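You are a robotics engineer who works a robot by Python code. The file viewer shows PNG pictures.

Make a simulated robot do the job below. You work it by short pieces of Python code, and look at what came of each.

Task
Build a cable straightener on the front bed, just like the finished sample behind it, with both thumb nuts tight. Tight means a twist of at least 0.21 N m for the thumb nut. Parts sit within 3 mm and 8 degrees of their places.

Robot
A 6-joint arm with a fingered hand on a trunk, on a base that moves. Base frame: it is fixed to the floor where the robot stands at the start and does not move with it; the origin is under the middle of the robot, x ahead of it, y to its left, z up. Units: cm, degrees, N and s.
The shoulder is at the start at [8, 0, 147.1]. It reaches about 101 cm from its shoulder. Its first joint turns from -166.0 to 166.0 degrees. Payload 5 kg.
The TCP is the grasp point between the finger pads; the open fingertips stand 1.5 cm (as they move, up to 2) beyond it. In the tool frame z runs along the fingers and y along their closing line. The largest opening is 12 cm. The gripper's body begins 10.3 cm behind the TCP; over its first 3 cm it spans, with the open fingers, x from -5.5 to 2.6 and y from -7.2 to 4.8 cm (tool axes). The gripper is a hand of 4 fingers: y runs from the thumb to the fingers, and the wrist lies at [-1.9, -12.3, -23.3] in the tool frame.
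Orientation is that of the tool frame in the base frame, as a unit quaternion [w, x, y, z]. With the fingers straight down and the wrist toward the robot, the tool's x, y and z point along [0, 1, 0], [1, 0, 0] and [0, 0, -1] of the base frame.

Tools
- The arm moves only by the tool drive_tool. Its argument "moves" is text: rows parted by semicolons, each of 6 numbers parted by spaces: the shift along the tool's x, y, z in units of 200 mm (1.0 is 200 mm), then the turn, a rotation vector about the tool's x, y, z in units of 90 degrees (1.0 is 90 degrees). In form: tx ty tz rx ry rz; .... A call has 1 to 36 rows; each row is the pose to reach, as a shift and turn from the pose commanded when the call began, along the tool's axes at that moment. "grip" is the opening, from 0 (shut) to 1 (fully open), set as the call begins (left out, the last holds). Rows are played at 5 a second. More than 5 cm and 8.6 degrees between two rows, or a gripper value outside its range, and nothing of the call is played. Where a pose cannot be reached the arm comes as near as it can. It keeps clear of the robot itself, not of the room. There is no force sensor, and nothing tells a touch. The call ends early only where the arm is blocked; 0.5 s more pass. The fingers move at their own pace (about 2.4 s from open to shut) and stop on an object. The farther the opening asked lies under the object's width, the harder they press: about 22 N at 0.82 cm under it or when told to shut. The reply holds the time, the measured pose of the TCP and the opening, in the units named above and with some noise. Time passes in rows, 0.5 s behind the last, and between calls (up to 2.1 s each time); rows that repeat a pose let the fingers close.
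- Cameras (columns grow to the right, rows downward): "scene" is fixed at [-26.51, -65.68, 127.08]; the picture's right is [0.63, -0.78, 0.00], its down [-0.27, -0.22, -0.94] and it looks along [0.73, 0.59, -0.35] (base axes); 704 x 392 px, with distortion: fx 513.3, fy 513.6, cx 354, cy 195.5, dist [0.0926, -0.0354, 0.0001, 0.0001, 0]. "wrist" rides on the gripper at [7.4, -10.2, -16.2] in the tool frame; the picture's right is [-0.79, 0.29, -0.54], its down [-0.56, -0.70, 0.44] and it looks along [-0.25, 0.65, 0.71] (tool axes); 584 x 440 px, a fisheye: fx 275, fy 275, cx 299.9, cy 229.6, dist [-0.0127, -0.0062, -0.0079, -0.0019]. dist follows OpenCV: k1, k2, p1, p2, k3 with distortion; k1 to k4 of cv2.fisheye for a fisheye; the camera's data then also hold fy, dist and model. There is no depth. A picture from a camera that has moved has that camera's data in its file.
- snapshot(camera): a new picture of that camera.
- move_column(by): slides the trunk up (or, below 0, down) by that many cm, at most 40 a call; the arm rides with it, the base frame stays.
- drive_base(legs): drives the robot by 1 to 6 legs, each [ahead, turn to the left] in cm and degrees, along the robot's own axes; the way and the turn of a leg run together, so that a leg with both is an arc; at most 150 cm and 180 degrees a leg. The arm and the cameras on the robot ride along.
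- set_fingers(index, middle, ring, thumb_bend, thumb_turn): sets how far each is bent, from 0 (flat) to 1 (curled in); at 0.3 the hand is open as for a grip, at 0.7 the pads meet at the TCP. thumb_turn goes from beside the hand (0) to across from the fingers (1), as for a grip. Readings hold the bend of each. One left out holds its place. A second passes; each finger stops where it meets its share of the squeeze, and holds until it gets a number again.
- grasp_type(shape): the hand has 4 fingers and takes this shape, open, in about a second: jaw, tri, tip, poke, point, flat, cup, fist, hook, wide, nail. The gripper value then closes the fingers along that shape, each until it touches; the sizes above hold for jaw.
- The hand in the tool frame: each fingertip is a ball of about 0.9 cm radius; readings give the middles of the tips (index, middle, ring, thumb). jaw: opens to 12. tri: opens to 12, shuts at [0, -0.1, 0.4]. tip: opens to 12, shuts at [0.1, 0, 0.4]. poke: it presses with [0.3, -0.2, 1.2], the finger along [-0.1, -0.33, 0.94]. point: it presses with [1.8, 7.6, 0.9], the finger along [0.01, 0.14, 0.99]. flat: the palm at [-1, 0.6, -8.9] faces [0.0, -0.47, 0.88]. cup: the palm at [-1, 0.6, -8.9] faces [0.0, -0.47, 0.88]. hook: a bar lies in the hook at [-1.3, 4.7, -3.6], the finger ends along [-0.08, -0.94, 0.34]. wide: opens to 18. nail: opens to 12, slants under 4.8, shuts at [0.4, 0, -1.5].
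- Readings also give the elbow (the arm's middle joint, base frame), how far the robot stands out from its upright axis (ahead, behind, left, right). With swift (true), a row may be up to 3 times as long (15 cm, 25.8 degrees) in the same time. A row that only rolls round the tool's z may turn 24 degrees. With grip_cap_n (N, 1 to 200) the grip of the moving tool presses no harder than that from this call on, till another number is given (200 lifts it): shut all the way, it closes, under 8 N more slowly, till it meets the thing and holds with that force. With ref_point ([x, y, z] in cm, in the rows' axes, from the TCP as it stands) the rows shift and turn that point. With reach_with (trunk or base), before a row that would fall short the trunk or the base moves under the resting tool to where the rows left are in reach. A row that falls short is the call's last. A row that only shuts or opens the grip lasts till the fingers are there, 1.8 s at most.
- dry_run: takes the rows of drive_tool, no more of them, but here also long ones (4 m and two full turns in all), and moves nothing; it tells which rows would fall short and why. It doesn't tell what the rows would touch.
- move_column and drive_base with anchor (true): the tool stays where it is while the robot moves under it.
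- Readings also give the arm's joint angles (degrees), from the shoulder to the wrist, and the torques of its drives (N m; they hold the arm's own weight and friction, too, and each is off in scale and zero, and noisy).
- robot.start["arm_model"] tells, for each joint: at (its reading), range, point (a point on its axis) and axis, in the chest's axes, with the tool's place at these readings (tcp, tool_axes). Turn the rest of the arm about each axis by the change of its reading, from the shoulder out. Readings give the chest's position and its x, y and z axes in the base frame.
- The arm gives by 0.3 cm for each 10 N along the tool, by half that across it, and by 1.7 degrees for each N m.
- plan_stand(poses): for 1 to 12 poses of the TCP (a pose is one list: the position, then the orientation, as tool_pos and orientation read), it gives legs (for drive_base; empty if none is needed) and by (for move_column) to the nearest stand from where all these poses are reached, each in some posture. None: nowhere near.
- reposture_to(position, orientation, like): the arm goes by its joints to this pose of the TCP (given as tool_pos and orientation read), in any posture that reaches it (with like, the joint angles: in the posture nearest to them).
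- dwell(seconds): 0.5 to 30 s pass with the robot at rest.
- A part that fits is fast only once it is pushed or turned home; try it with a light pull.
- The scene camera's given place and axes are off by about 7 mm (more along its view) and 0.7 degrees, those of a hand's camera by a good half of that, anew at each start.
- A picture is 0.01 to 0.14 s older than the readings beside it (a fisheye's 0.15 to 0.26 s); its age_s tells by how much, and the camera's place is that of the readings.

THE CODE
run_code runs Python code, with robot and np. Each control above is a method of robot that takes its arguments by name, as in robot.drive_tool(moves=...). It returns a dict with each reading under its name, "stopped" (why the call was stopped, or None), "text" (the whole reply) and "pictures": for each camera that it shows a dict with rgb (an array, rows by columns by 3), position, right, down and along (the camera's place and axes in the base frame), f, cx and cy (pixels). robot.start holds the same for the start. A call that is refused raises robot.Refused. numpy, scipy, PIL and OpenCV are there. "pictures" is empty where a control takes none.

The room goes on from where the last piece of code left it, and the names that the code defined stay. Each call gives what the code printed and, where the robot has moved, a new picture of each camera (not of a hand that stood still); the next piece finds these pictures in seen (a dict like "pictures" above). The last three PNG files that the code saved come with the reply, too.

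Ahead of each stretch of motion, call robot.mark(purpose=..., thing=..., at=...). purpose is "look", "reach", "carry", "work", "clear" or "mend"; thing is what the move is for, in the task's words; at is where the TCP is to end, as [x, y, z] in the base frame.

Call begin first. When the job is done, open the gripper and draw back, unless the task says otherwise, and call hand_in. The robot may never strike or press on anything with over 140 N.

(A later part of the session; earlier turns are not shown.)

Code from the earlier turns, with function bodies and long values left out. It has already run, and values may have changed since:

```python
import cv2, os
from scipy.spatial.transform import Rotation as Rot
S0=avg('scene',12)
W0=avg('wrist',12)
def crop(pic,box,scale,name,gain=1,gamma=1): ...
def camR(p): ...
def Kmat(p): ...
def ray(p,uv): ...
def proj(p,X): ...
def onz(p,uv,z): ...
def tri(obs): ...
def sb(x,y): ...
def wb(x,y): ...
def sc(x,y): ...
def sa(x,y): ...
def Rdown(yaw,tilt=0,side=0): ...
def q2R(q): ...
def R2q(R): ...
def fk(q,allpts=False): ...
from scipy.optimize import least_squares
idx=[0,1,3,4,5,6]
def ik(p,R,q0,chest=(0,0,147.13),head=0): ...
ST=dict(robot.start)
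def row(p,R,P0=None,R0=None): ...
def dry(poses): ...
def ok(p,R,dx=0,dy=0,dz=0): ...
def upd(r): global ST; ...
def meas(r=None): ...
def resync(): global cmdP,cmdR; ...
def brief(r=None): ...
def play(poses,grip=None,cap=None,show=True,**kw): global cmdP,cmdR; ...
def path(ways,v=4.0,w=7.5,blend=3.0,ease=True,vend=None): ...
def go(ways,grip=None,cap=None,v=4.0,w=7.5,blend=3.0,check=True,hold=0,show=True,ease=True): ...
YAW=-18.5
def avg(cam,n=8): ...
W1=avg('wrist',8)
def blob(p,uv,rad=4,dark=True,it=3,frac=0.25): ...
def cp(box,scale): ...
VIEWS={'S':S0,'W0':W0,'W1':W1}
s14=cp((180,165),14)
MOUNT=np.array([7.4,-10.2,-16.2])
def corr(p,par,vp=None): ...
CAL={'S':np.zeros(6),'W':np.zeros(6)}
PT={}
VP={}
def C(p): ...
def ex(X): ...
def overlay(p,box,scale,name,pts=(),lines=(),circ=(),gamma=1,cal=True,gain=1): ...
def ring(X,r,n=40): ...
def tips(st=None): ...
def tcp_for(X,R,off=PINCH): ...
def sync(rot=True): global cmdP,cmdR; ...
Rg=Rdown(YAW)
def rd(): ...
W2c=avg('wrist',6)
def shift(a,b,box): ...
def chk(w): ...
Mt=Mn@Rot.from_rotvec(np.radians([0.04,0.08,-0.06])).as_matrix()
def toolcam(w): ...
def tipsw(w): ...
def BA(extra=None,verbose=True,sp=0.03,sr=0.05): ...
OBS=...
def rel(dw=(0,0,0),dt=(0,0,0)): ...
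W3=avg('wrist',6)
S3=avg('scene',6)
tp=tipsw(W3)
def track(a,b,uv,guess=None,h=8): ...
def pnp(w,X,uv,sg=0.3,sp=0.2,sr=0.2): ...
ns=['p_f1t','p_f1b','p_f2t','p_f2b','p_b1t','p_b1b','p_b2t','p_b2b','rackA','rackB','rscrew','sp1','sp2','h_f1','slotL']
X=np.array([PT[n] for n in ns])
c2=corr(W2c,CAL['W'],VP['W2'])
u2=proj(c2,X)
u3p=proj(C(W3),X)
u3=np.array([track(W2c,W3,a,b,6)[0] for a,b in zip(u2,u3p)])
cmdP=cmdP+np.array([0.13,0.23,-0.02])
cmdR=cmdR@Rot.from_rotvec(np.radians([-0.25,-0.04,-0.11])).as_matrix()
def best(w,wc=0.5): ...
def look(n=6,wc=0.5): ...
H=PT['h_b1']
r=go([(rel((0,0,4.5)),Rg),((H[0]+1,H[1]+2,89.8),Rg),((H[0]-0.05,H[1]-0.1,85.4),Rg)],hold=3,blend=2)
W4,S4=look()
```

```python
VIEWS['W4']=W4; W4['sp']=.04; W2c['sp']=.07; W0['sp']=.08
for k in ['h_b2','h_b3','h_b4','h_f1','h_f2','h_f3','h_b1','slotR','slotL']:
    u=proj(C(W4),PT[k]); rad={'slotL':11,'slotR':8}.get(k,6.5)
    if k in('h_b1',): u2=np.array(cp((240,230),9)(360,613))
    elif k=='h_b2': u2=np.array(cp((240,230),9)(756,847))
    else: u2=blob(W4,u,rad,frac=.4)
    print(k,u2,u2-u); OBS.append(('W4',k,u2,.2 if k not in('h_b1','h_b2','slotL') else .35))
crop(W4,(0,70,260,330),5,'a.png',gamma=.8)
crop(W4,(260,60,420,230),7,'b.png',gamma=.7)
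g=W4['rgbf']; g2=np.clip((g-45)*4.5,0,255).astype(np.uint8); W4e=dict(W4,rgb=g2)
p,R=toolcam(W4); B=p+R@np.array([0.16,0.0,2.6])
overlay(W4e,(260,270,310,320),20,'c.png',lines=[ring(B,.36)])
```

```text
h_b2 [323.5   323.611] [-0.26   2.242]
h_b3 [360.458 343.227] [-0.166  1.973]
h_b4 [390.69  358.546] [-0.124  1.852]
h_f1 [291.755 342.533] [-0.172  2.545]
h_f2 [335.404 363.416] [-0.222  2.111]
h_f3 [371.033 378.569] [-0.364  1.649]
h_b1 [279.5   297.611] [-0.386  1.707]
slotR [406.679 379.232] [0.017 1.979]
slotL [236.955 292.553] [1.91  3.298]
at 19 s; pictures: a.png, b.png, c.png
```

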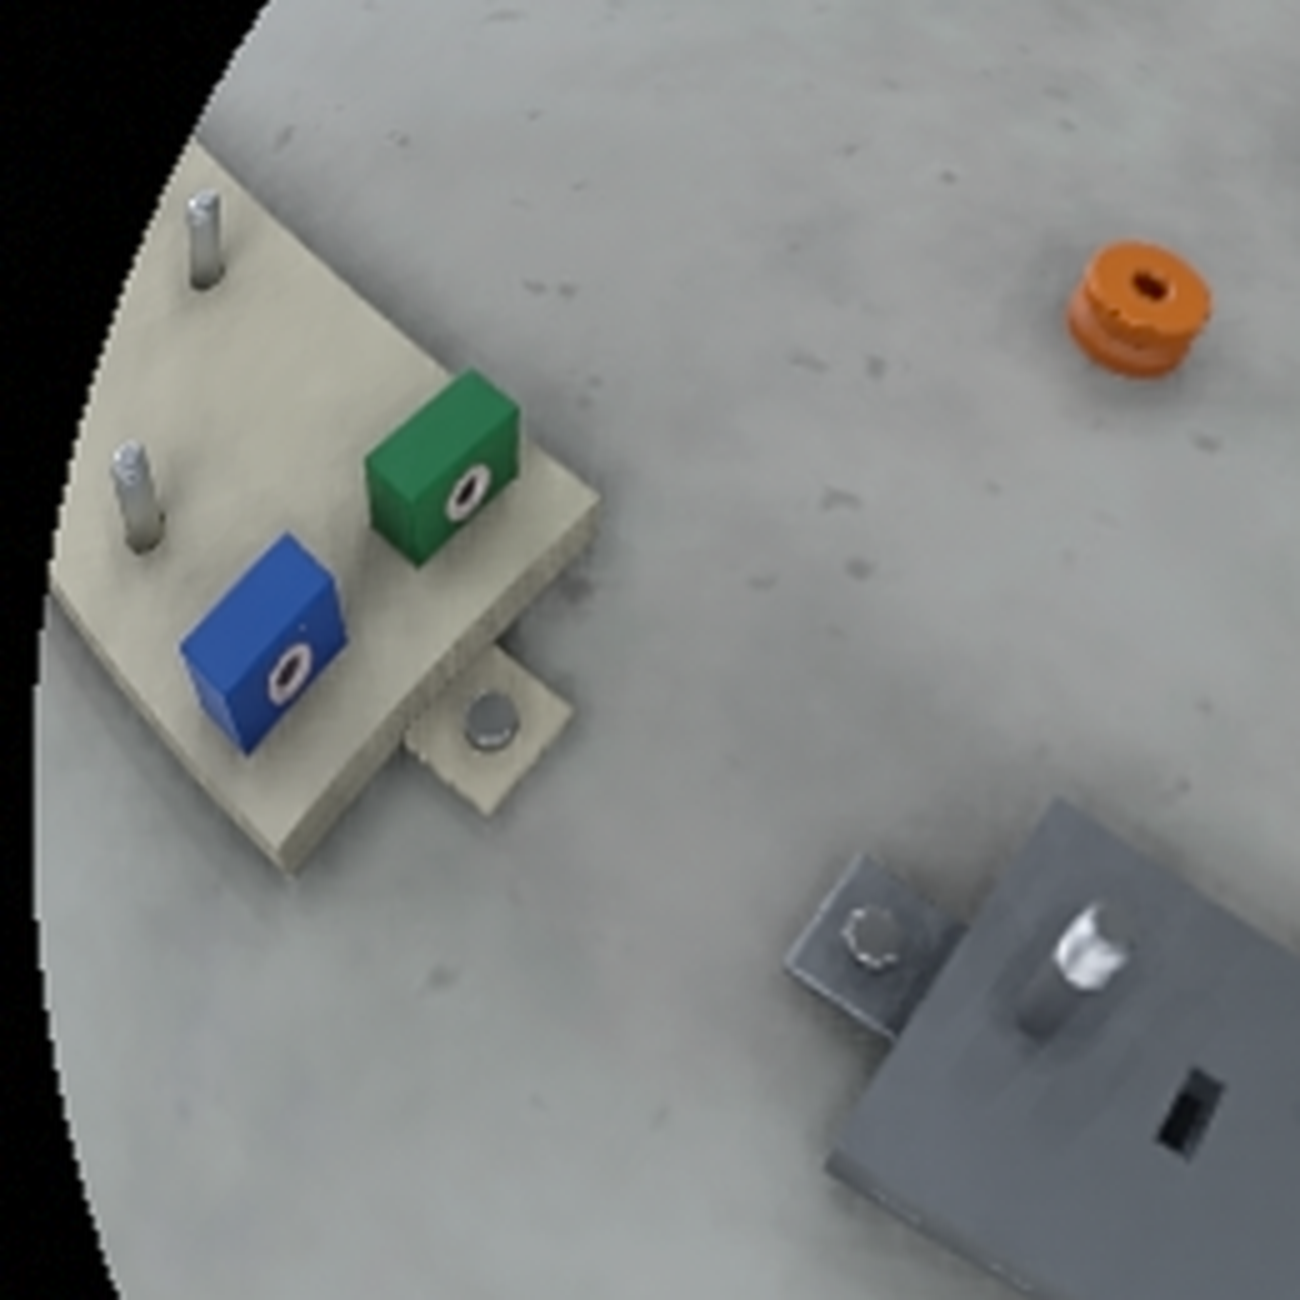

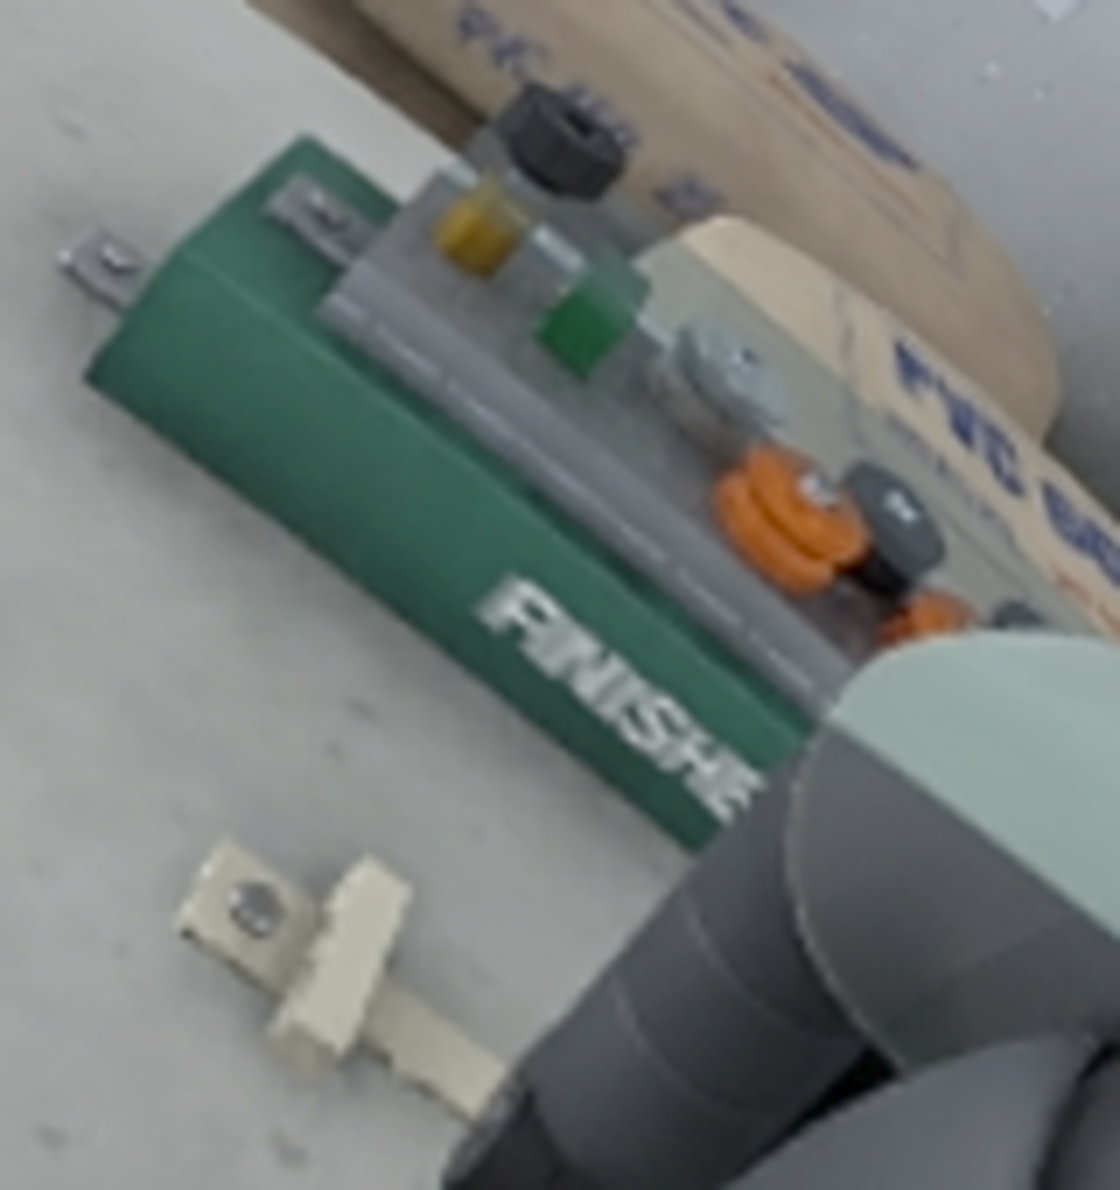

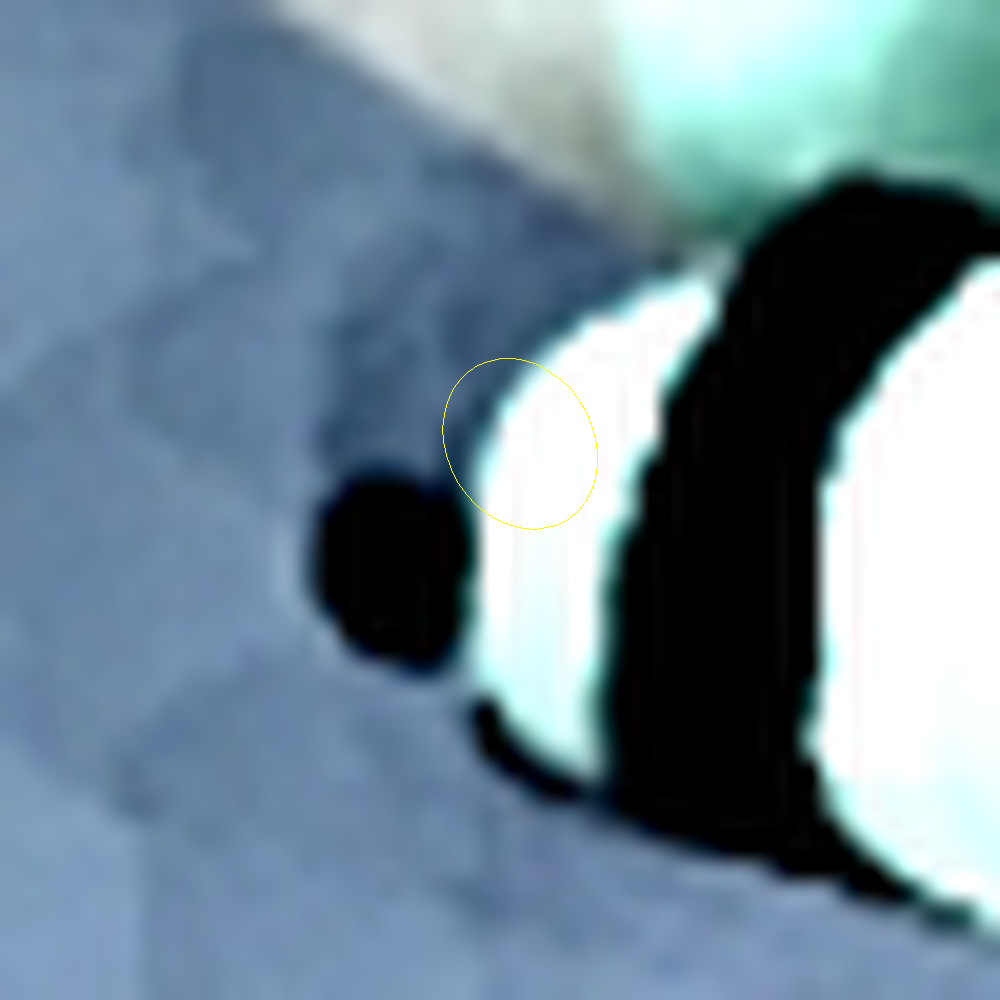

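```python
a_=cp((0,70),5)
OBS[:]=[o for o in OBS if not(o[1]=='slotL' and o[0] in('S',))]
OBS+=[('S','slotL',cp((230,190),10)(308,297),.35)]
OBS+=[('W4','p_b3t',a_(204,200),.5),('W4','p_b3b',a_(206,275),.5),('W4','p_f4t',a_(128,456),.5),('W4','p_f4b',a_(144,535),.5),('S','p_f4t',s14(492,332),.7),
 ('W4','or3',a_(1150,285),.3),('S','or3',cp((230,190),10)(747,41),.3),
 ('W4','rackC',a_(600,494),.4),('S','rackC',s14(984,481),.5),('W4','rackD',a_(283,851),.4),('S','rackD',s14(513,577),.6),
 ('W4','bedA',a_(832,1158),.5),('S','bedA',cp((230,190),10)(85,268),.5),('W4','bedB',a_(1059,797),.4),('S','bedB',cp((230,190),10)(383,200),.7),
 ('W4','g_tl',a_(366,460),.4),('S','g_tl',s14(742,368),.7),('W4','g_tr',a_(520,410),.4),('S','g_tr',s14(908,366),.7),
 ('W4','b_tl',a_(182,647),.4),('W4','b_tr',a_(336,582),.4),('S','b_tr',s14(666,412),.7)]
def ex(X):
    r=[]
    def same(ks,s=.01):
        hs=np.array([X[k][2] for k in ks if k in X]); return list((hs-hs.mean())/s)
    r+=same([k for k in X if k.startswith('h_') or k.startswith('slot') or k.startswith('bed')])
    r+=same([k for k in X if k.startswith('p_') and k[-1]=='t'])
    r+=same([k for k in X if (k.startswith('p_') and k[-1]=='b') or k.startswith('rack')])
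    for k in X:
        if k.startswith('p_') and k[-1]=='t' and k[:-1]+'b' in X: r+=list((X[k]-X[k[:-1]+'b'])[:2]/.04)
    return r
t4=tipsw(W4); a_=cp((240,230),9); b_=cp((245,185),14)
overlay(W4,(270,250,330,320),15,'a.png',pts=t4[[0,3]],circ=[(t4[0],.85),(t4[3],.9)],gamma=.7)
overlay(S4,(258,198,288,228),32,'b.png',pts=t4[[0,3]],circ=[(t4[0],.85),(t4[3],.9)],gamma=.8)
D=BA(ex)
g=S4['rgbf'].mean(2)-S0['rgbf'].mean(2)*S4['rgbf'][228:240,262:275].mean()/S0['rgbf'][228:240,262:275].mean()
np.set_printoptions(precision=0); print(g[208:226,268:280]); np.set_printoptions(precision=3)
```

```text
S [-0.858 -0.322  0.884  0.131 -0.186  0.219] [0.36  0.355 0.565 0.185 0.163 0.204]
W [-0.395  0.212  0.237  0.022 -0.026 -0.123] [0.056 0.061 0.098 0.124 0.123 0.113] cost 39.93637698998682 173
{'S': 0.18, 'W0': 0.35, 'W1': 0.24, 'W2': 0.23, 'W4': 0.14, 'tool': 0.24, 'wtool': 0.77}
  W0 [-0.016 -0.018  0.055 -0.013 -0.007 -0.037]
  W1 [ 0.001  0.097  0.08   0.027 -0.179  0.335]
  W2 [-0.018 -0.02  -0.022  0.012  0.017 -0.027]
  W4 [ 0.019 -0.003 -0.007 -0.006 -0.006  0.034]
b_tr [45.802 33.382 82.988] [0.153 0.151 0.253]
bedA [40.57  23.186 81.601] [0.071 0.073 0.097]
bedB [47.4   20.917 81.601] [0.082 0.072 0.097]
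g_tl [47.998 34.099 83.007] [0.187 0.166 0.262]
g_tr [49.989 32.014 82.974] [0.199 0.132 0.244]
h_b1 [43.023 14.163 81.601] [0.071 0.08  0.096]
h_b2 [41.456  9.56  81.601] [0.074 0.092 0.097]
h_b3 [39.933  4.977 81.601] [0.077 0.103 0.097]
h_b4 [38.381  0.377 81.601] [0.083 0.119 0.097]
h_f1 [39.367 12.831 81.602] [0.068 0.081 0.096]
h_f2 [37.82   8.236 81.602] [0.073 0.095 0.097]
h_f3 [36.273  3.638 81.601] [0.078 0.11  0.097]
or3 [60.75  21.947 81.528] [0.152 0.079 0.135]
p_b1b [54.847 50.303 81.168] [0.085 0.078 0.083]
p_b1t [54.849 50.302 83.087] [0.085 0.077 0.082]
p_b2b [53.388 46.012 81.168] [0.079 0.074 0.083]
p_b2t [53.406 46.046 83.087] [0.078 0.073 0.082]
p_b3b [51.918 41.732 81.168] [0.074 0.075 0.083]
p_b3t [51.927 41.751 83.086] [0.073 0.075 0.082]
p_f1b [50.656 51.698 81.168] [0.077 0.079 0.083]
p_f1t [50.671 51.689 83.087] [0.076 0.077 0.082]
p_f2b [49.21  47.419 81.168] [0.072 0.074 0.083]
p_f2t [49.234 47.422 83.087] [0.07  0.072 0.082]
p_f3b [47.758 43.177 81.167] [0.072 0.074 0.083]
p_f3t [47.801 43.182 83.087] [0.067 0.072 0.082]
p_f4t [46.365 38.872 83.087] [0.08  0.106 0.082]
rackA [49.371 54.386 81.167] [0.085 0.083 0.083]
rackB [57.416 51.719 81.168] [0.097 0.082 0.083]
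rackC [50.292 30.44  81.167] [0.08  0.078 0.083]
rackD [42.248 32.959 81.168] [0.067 0.079 0.083]
rscrew [53.938 54.222 80.425] [0.244 0.086 0.356]
slotL [42.636 17.928 81.602] [0.071 0.073 0.097]
slotR [35.837 -2.388 81.602] [0.087 0.132 0.097]
sp1 [28.155 -0.723 80.995] [0.11  0.17  0.122]
sp2 [ 24.26  -12.768  81.008] [0.142 0.207 0.141]
[[-20. -27. -31. -43. -38.  -4. -29. -53. -38. -28. -33. -39.]
 [-18. -16. -23. -37. -45. -23. -34. -56. -44. -35. -38. -42.]
 [-16. -14. -20. -32. -42. -36. -40. -60. -51. -45. -50. -53.]
 [-29. -27. -29. -37. -47. -47. -46. -53. -50. -52. -56. -66.]
 [-35. -39. -41. -43. -66. -57. -45. -26. -12. -19. -25. -37.]
 [-51. -46. -33. -19. -64. -62. -46. -16.  12.  12.  10.   7.]
 [-71. -22.   1.   3. -54. -61. -48. -17.  12.  14.  14.  14.]
 [-38.   6.  12.   0. -57. -64. -53. -21.  11.  14.  15.  16.]
 [  6.  12.  12.  -1. -60. -71. -60. -28.  10.  15.  16.  17.]
 [  9.  10.  10.   0. -64. -79. -67. -33.   5.  12.  13.  14.]
 [  9.  10.   9.   4. -54. -82. -69. -28.   5.  11.  12.  14.]
 [  8.   9.   8.   5.  -9. -35. -29.  -5.   6.   9.  10.  13.]
 [  8.  10.   8.   6.   7.   5.   4.   6.   6.   7.   5.   5.]
 [  7.  10.  10.   9.   8.   6.   4.   5.   9.   8.   6.   4.]
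 [  8.  10.  10.  10.   9.   6.   3.   5.   8.   8.   7.   5.]
 [  6.  11.   9.   9.   6.   3.   0.   3.   9.   8.   7.   5.]
 [  7.  11.  11.  10.   7.   3.   2.   5.   9.   9.   7.   5.]
 [  9.  11.  10.  10.   5.   2.   1.   3.   7.   7.   8.   7.]]
at 19 s; pictures: a.png, b.png
```

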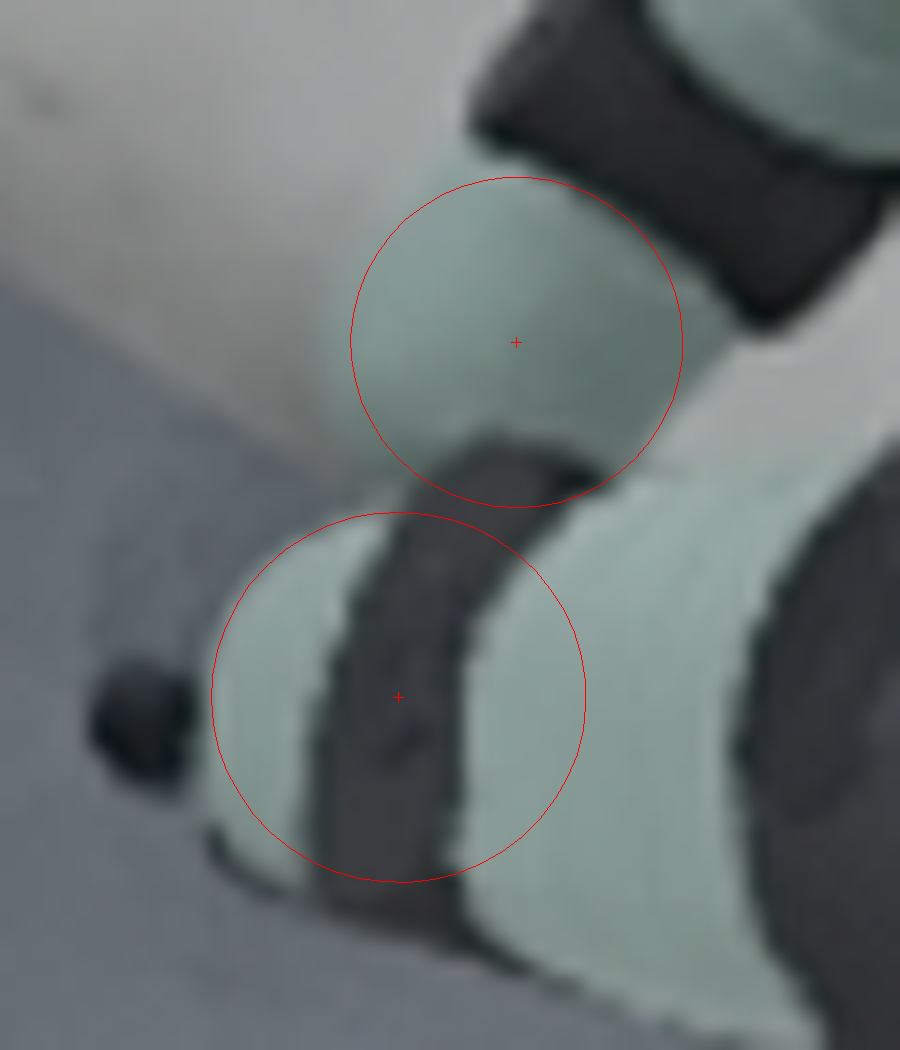

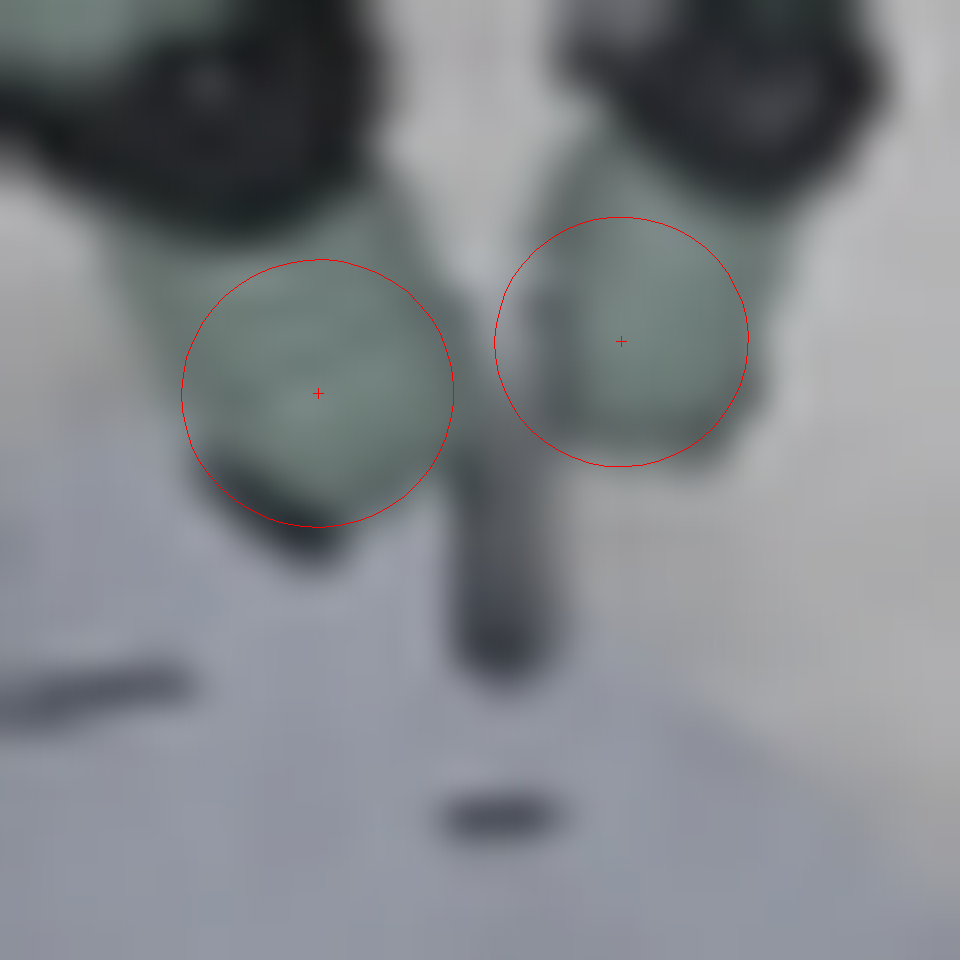

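```python
def toolv(w,vp):
    p,R=toolcam(w); c=corr(w,np.zeros(6),vp); return toolcam(c)
p,R=toolv(W4,VP['W4']); H=PT['h_b1']
B=p+R@np.array([0.16,0.02,2.6]); print(p,B,B-H,proj(C(S0),B),proj(C(S0),H+[0,0,1.15]))
d=(H-B)*[1,1,0]
r=go([(rel(d+[0,0,-0.6]),cmdR),(rel(d+[0,0,-1.6]),cmdR)],v=0.5,blend=.2,hold=2)
W5,S5=look(); t5=tipsw(W5)
overlay(W5,(270,250,330,320),15,'a.png',pts=t5[[0,3]],circ=[(t5[0],.85),(t5[3],.9)],lines=[ring(H,.4)],gamma=.7)
overlay(S5,(258,203,288,233),32,'b.png',pts=t5[[0,3]],lines=[ring(H,.4)],gamma=.8)
```

```text
[43.158 14.113 85.361] [43.236 14.254 82.761] [0.213 0.091 1.16 ] [273.306 217.679] [272.866 218.121]
t 20.1 stop None pos [42.88 13.97 83.64] err [-0.005 -0.002 -0.16 ] rerr [-0.253 -0.041 -0.108] open 0.1 tips [0.16, 1.12, 0.5] [0.16, -1.09, 0.4] q [-25.0, 5.1, 0.0, 117.3, -24.5, -93.1, 35.4] tq [1.25, 11.75, -1.89, 9.84, -1.14, 1.0, -0.05] chest [-12.09, 0.06, 132.33]
at 20 s; pictures: scene, wrist, a.png, b.png
```

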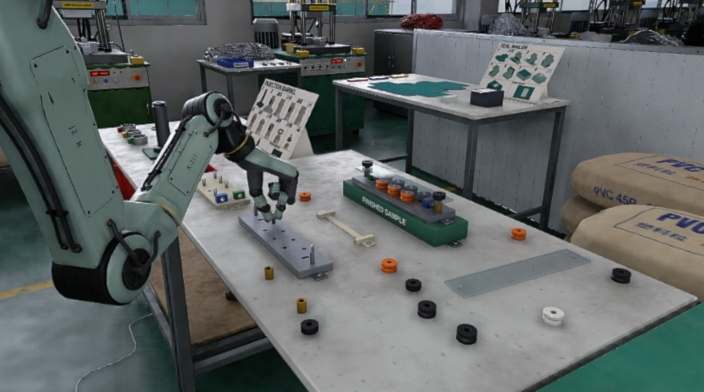

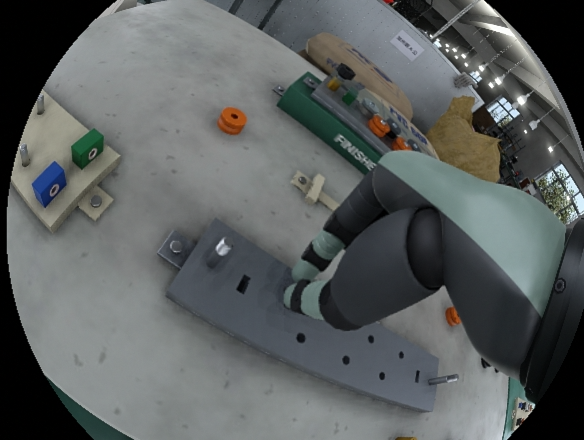

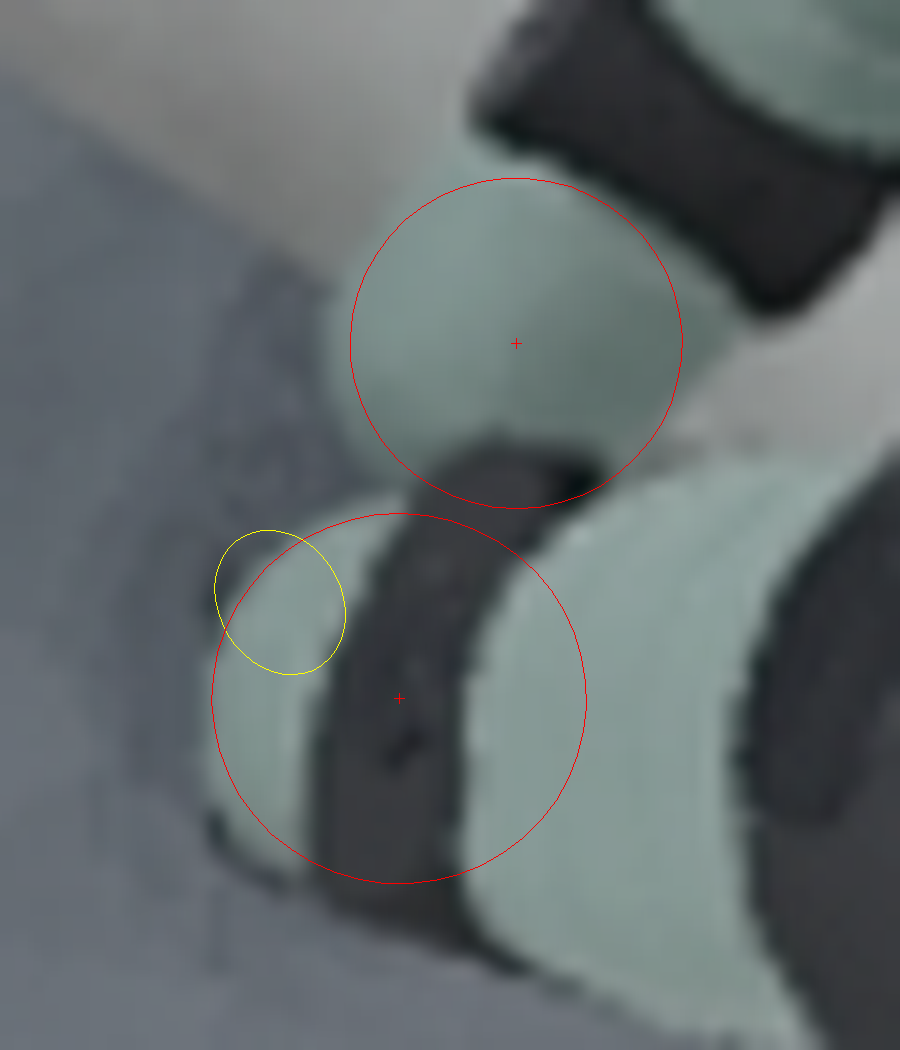

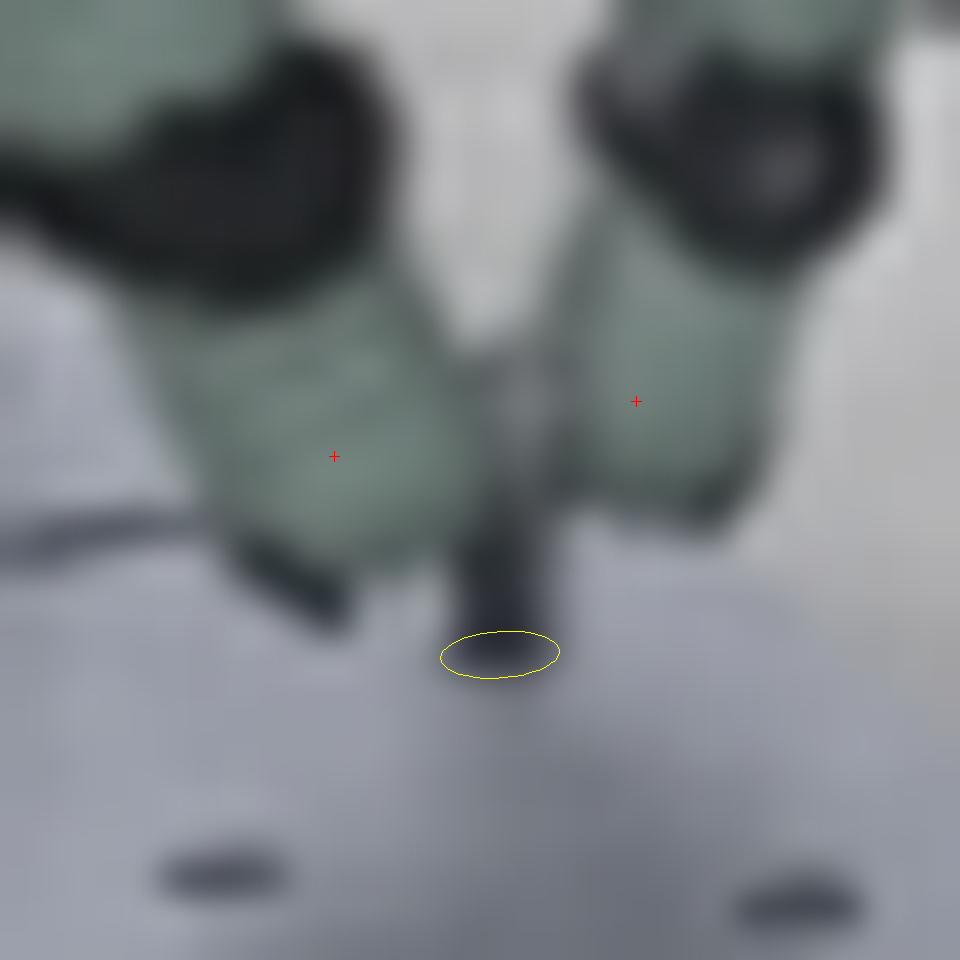

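```python
r=go([(rel([0,0,-0.5]),cmdR)],v=0.3,hold=1)
W6,S6=look(); t6=tipsw(W6)
overlay(S6,(258,203,288,233),32,'b.png',pts=t6[[0,3]],lines=[ring(H,.4)],gamma=.8)
```

```text
t 21.2 stop None pos [43.15 14.03 83.47] err [0.265 0.058 0.17 ] rerr [-0.32   0.052 -0.108] open 0.0 tips [0.26, 1.01, 0.46] [0.16, -1.09, 0.4] q [-25.1, 4.8, 0.0, 116.9, -24.6, -92.5, 35.8] tq [1.71, 9.63, -2.04, 9.0, -1.23, 0.48, -0.09] chest [-12.12, 0.06, 132.33]
at 21 s; pictures: scene, wrist, b.png
```

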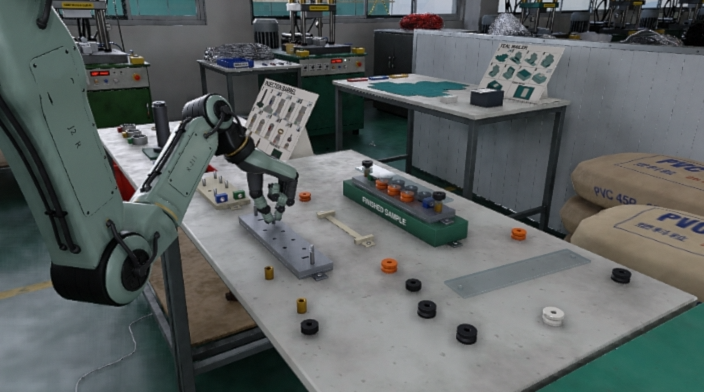

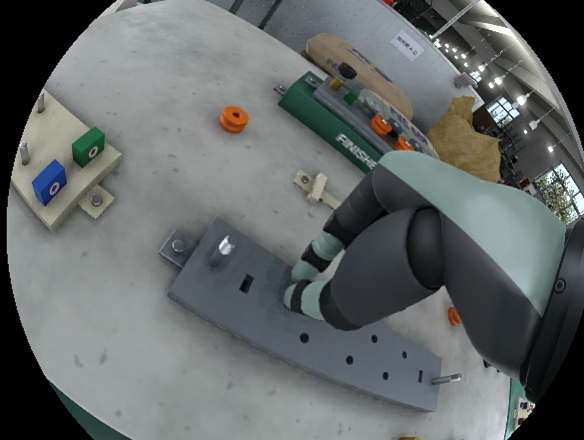

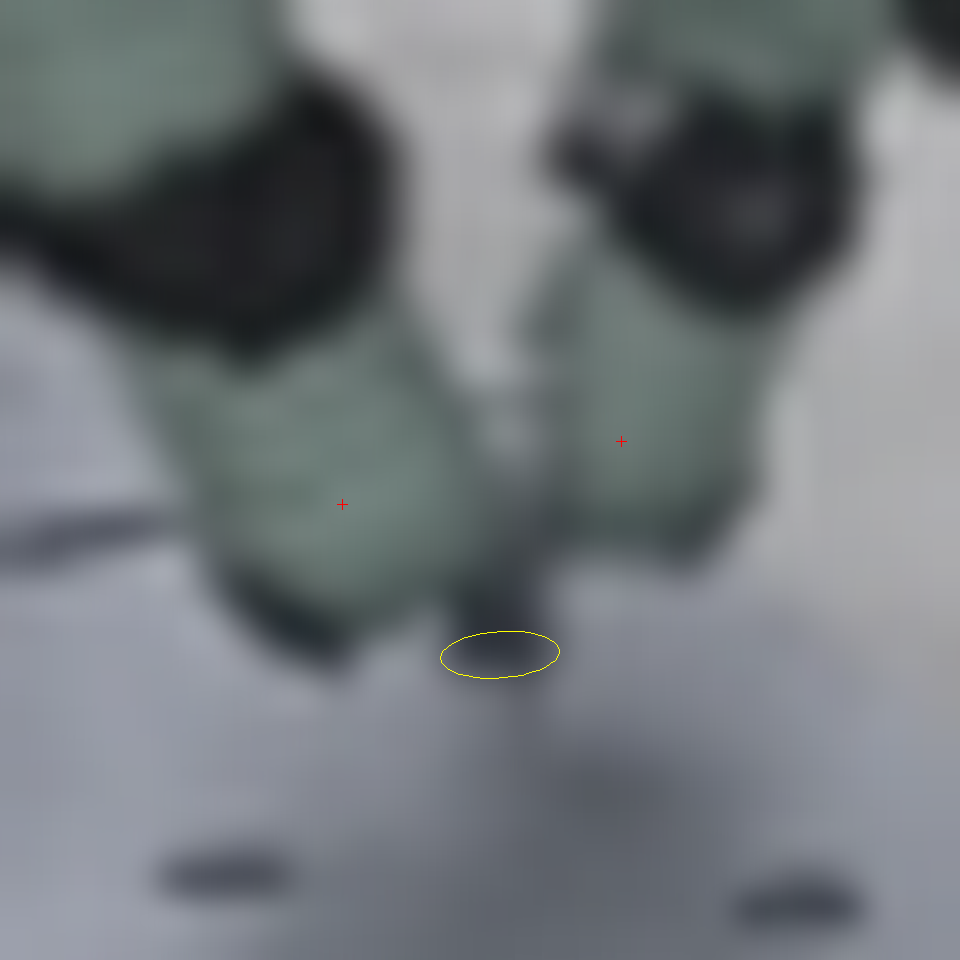

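```python
CH=np.array([-12.1,0.06,132.33])
def jq(p,R,q0=None):
    q,e=ik(p,R,ST['joint angles'] if q0 is None else q0,CH,-0.2); return q[idx].round(0),round(e,2)
for k in ['p_b1t','p_f1t','p_b2t']:
    print(k,[jq(PT[k],Rdown(y),[-49,34,0,70,-34,-89,62]) for y in (-18.5,0,15)])
PINOFF=np.array([0.16,0.0,-0.12])   # pin top in the tool frame
def reach_pin(name,yaw=YAW,release=True):
    R=Rdown(yaw); T=PT[name]-R@PINOFF
    if release:
        robot.mark(purpose='clear',thing='axle pin',at=[round(float(v),1) for v in rel((0,0,3))])
        play([(cmdP,cmdR)],grip=0.17,show=False)
    robot.mark(purpose='reach',thing='next axle pin in the rack',at=[round(float(v),1) for v in T])
    p0=cmdP.copy()
    go([(p0+[0,0,5.3],cmdR),(np.r_[T[:2],88.0],R),(T,R)],blend=1.8,hold=2)
    return T
T=reach_pin('p_f4t')
W7,S7=look(); t=tipsw(W7)
overlay(W7,(230,220,370,350),7,'a.png',pts=t[[0,3]],lines=[ring(PT[k],.36) for k in('p_f4t','p_f2t','p_b3t')],gamma=.8)
overlay(S7,(185,165,305,245),9,'b.png',lines=[ring(H+[0,0,1.92],.36)],gamma=.8)
```

```text
p_b1t [(array([-48.,  59.,  23., -36., -70.,  76.]), np.float64(0.0)), (array([-46.,  48.,  45., -28., -68.,  51.]), np.float64(0.0)), (array([-44.,  45.,  52., -19., -65.,  32.]), np.float64(0.0))]
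p_f1t [(array([-52.,  52.,  37., -35., -78.,  74.]), np.float64(0.0)), (array([-50.,  44.,  53., -29., -73.,  52.]), np.float64(0.0)), (array([-47.,  41.,  59., -20., -69.,  34.]), np.float64(0.0))]
p_b2t [(array([-47.,  46.,  50., -34., -80.,  66.]), np.float64(0.0)), (array([-44.,  40.,  61., -26., -74.,  45.]), np.float64(0.0)), (array([-42.,  37.,  66., -17., -70.,  28.]), np.float64(0.0))]
t 25.8 stop None pos [46.35 38.82 83.01] err [0.036 0.1   0.043] rerr [-0.253 -0.041 -0.108] open 2.23 tips [0.22, 1.95, 0.54] [-0.07, -2.06, 0.28] q [-47.2, 28.2, 0.0, 81.8, -33.4, -92.1, 58.7] tq [1.29, 20.6, -1.85, 10.59, -1.37, 0.83, -0.01] chest [-12.1, 0.05, 132.33]
at 26 s; pictures: scene, wrist, a.png, b.png
```

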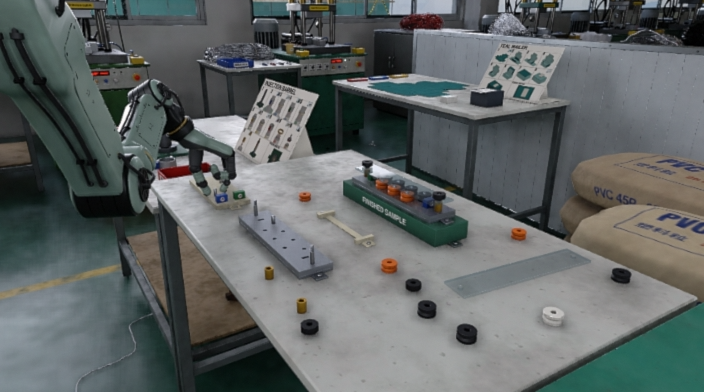

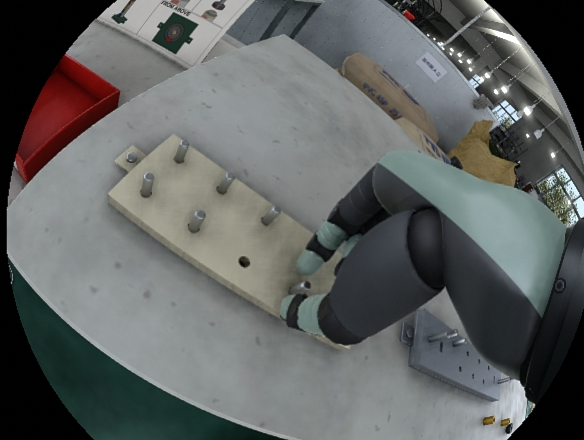

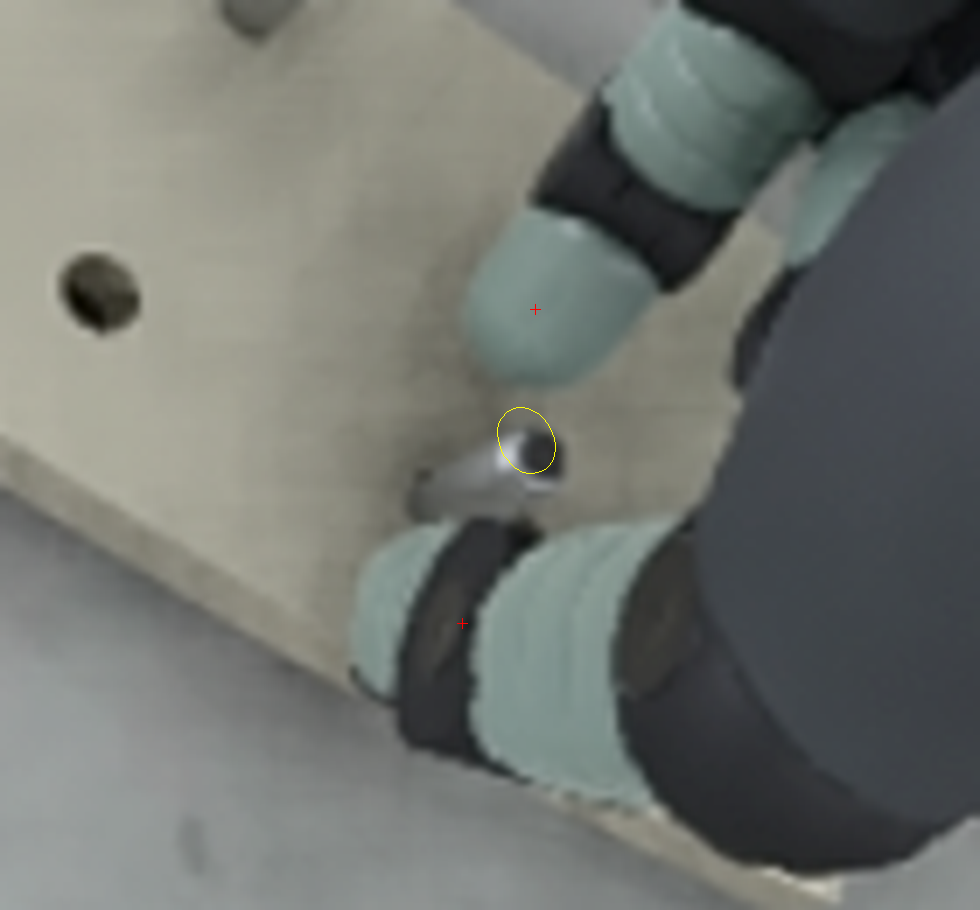

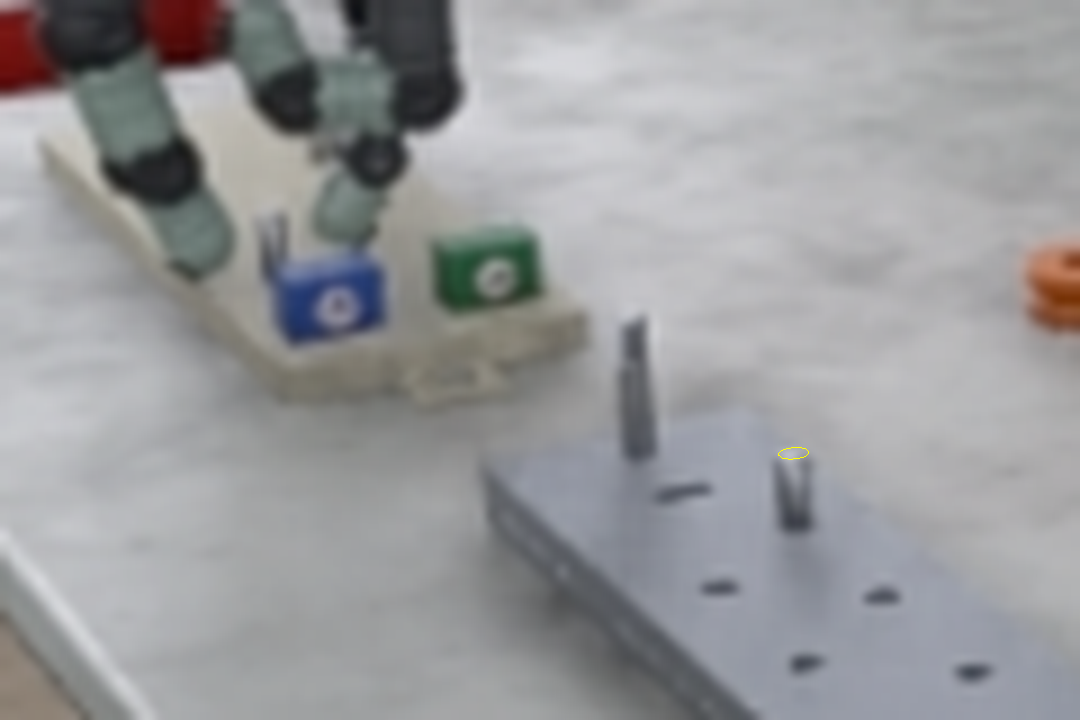

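```python
def intool(w,uv,z):
    X=onz(C(w),uv,z); p,R=toolcam(w); return R.T@(X-p),X
print(intool(W7,cp((230,220),7)(535,458),83.087))
print('first pin was',intool(W2c,cp((140,150),5)(834,679),83.087))
ns=['p_f1t','p_f1b','p_f2t','p_f2b','p_b1t','p_b1b','p_b2t','p_b2b','p_b3t','p_b3b','rackA','rackB','rscrew','sp1','sp2']
def pnp_track(w,ref,refvp,ns,h=6,sp=.15,sr=.1):
    X=np.array([PT[n] for n in ns]); ur=proj(corr(ref,CAL['W'],refvp),X); up=proj(C(w),X); U=[];XX=[];N=[]
    for n,x,a,b in zip(ns,X,ur,up):
        try:
            u,cc=track(ref,w,a,b,h)
            if cc>.85 and np.linalg.norm(u-b)<5: U.append(u);XX.append(x);N.append(n)
        except cv2.error: pass
    vp,e=pnp(w,np.array(XX),np.array(U),.3,sp,sr); print(N,vp,'rms',np.sqrt((e**2).mean())); return vp
vp=pnp_track(W7,W1,VP['W1'],ns)
print(onz(corr(W7,CAL['W'],vp),cp((230,220),7)(535,458),83.087),PT['p_f4t'],blob(W7,(244,262),7),onz(corr(W7,CAL['W'],vp),blob(W7,(244,262),7),81.167))
```

```text
(array([-0.044, -0.159, -0.12 ]), array([46.193, 38.765, 83.087]))
first pin was (array([-0.1  , -0.145, -0.083]), array([47.823, 43.207, 83.087]))
['p_f1b', 'p_b1b', 'p_b2b', 'p_b3b', 'rackA', 'rackB', 'rscrew', 'sp1', 'sp2'] [ 0.192  0.114 -0.029 -0.049  0.045 -0.068] rms 0.293698809186893
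[46.348 38.874 83.087] [46.365 38.872 83.087] [243.553 261.77 ] [47.75  43.133 81.167]
at 26 s; pictures: none, as the robot has not moved
```

```python
HOLES=['h_b1','h_b2','h_b3','h_b4','h_f1','h_f2','h_f3']
BEDOFF=np.array([0.058,0.05,-0.04])  # true tool position minus commanded, at the bed
RACKOFF=np.array([0.19,0.12,0.0])
def carry_pin(hole,yaw=YAW):
    H=PT[hole]; R=Rdown(yaw)
    play([(cmdP,cmdR)],grip=0,cap=12,show=False); print('gripped',ST['fingertips'][0],ST['fingertips'][3])
    T=H+[0,0,0.6]-R@np.array([0.16,0.02,2.6])-BEDOFF
    robot.mark(purpose='carry',thing='axle pin to its hole in the bed',at=[round(float(v),1) for v in T-[0,0,1.4]])
    p0=cmdP.copy(); R0=cmdR
    ps=[(p0+[0,0,z],R0) for z in (.25,.7,1.4)]
    sv=(cmdP.copy(),cmdR.copy())
    globals()['cmdP']=ps[-1][0]
    ps+=path([(np.r_[p0[:2],89.6],R0),(np.r_[T[:2],89.6],R),(T,R)],blend=2.2)+[(T,R)]*2
    globals()['cmdP']=sv[0]
    assert len(ps)<=36; d=dry(ps); assert not d.get('would fall short'),d['text']
    play(ps)
def holes_pnp(w,free,sp=.12,sr=.08):
    X=[];U=[];N=[]
    g=w['rgbf'].mean(2)
    for k in free:
        u=proj(C(w),PT[k]); dist=np.linalg.norm(PT[k]-w['position']); rad=(0.42 if k[0]=='h' else .9)/dist*275+2
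        try:
            u2=blob(w,u,rad+1,frac=.4); u2=blob(w,u2,rad,frac=.4)
        except Exception: continue
        t=np.linspace(0,2*np.pi,24); rr=np.array([g[int(round(u2[1]+(rad+1)*np.sin(a))),int(round(u2[0]+(rad+1)*np.cos(a)))] for a in t])
        ctr=g[int(round(u2[1])),int(round(u2[0]))]
        if np.linalg.norm(u2-u)<4 and rr.std()<0.13*np.median(rr) and ctr<.6*np.median(rr): X.append(PT[k]);U.append(u2);N.append(k)
    vp,e=pnp(w,np.array(X),np.array(U),.2,sp,sr); print(N,'vp',vp,'rms',np.sqrt((e**2).mean()).round(2)); return vp
def pin_scene(S,Bpred,ref=None):
    """lateral offset (cm, to the picture's right) of the pin's lower end from Bpred"""
    c=C(S); out=[]
    g=S['rgbf'].mean(2)
    for dz in (0.25,0.45,0.65):
        u=proj(c,Bpred+[0,0,dz]); xs=u[0]+np.arange(-4,4.01,.1)
        prof=cv2.remap(g.astype(np.float32),xs.astype(np.float32)[None],np.full((1,len(xs)),u[1],np.float32),cv2.INTER_LINEAR)[0]
        i=20+np.argmin(prof[20:61]); bl=prof[max(i-30,0):i].max(); br=prof[i:i+31].max(); m=prof[i]
        l=i
        while l>0 and prof[l]<(bl+m)/2: l-=1
        r_=i
        while r_<len(xs)-1 and prof[r_]<(br+m)/2: r_+=1
        out.append(((xs[l]+xs[r_])/2-u[0],xs[r_]-xs[l]))
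    s=((Bpred-c['position'])@c['along'])/513
    print('scene pin offs px',np.round(out,2).tolist(),'cm/px',round(s,3)); return np.mean([o[0] for o in out])*s
def hover_check(hole,free):
    global Wl,Sl
    Wl,Sl=look(); vp=holes_pnp(Wl,free); p,R=toolv(Wl,vp); H=PT[hole]
    f=np.array(ST['fingertips']); m=(f[0]+f[3])/2
    B=p+R@np.array([m[0],m[1],2.6]); print('true-cmd',p-cmdP,'mid',m,'B-H',B-H)
    lat=pin_scene(Sl,B); print('lat',lat)
    u=proj(C(Sl),H).astype(int); box=(u[0]-15,u[1]-21,u[0]+15,u[1]+9)
    overlay(Sl,box,30,'b.png',lines=[ring(H,.4),ring(B,.36)],gamma=.8)
    overlay(Wl,(250,240,350,340),9,'a.png',lines=[ring(H,.4),ring(B,.36)],gamma=.7)
    return B,lat
r=play([(rel(dt=(-0.14,-0.16,0)),cmdR)],show=False)
carry_pin('h_b2')
B,lat=hover_check('h_b2',['h_b3','h_b4','h_f1','h_f2','h_f3','slotL','slotR'])
```

```text
gripped [0.41, 0.9, 0.52] [0.05, -1.14, 0.29]
t 31.8 stop None pos [41.34  9.34 84.92] err [ 0.011 -0.025  0.079] rerr [-0.026 -0.16  -0.108] open 0.31 tips [0.35, 0.92, 0.47] [-0.01, -1.23, 0.31] q [-19.2, 1.7, 0.0, 123.3, -21.5, -93.8, 29.8] tq [1.14, 10.05, -2.41, 10.31, -0.84, 1.35, 0.05] chest [-12.1, 0.05, 132.33]
['h_b4', 'h_f1', 'h_f2', 'h_f3', 'slotL', 'slotR'] vp [ 0.017 -0.084  0.006  0.038 -0.009  0.005] rms 0.12
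true-cmd [ 0.054 -0.066  0.007] mid [ 0.17  -0.155  0.39 ] B-H [-0.168 -0.052  0.647]
scene pin offs px [[0.25, 3.5], [0.3, 3.6], [0.0, 3.0]] cm/px 0.211
lat 0.03876692713180962
at 32 s; pictures: scene, wrist, b.png, a.png
```

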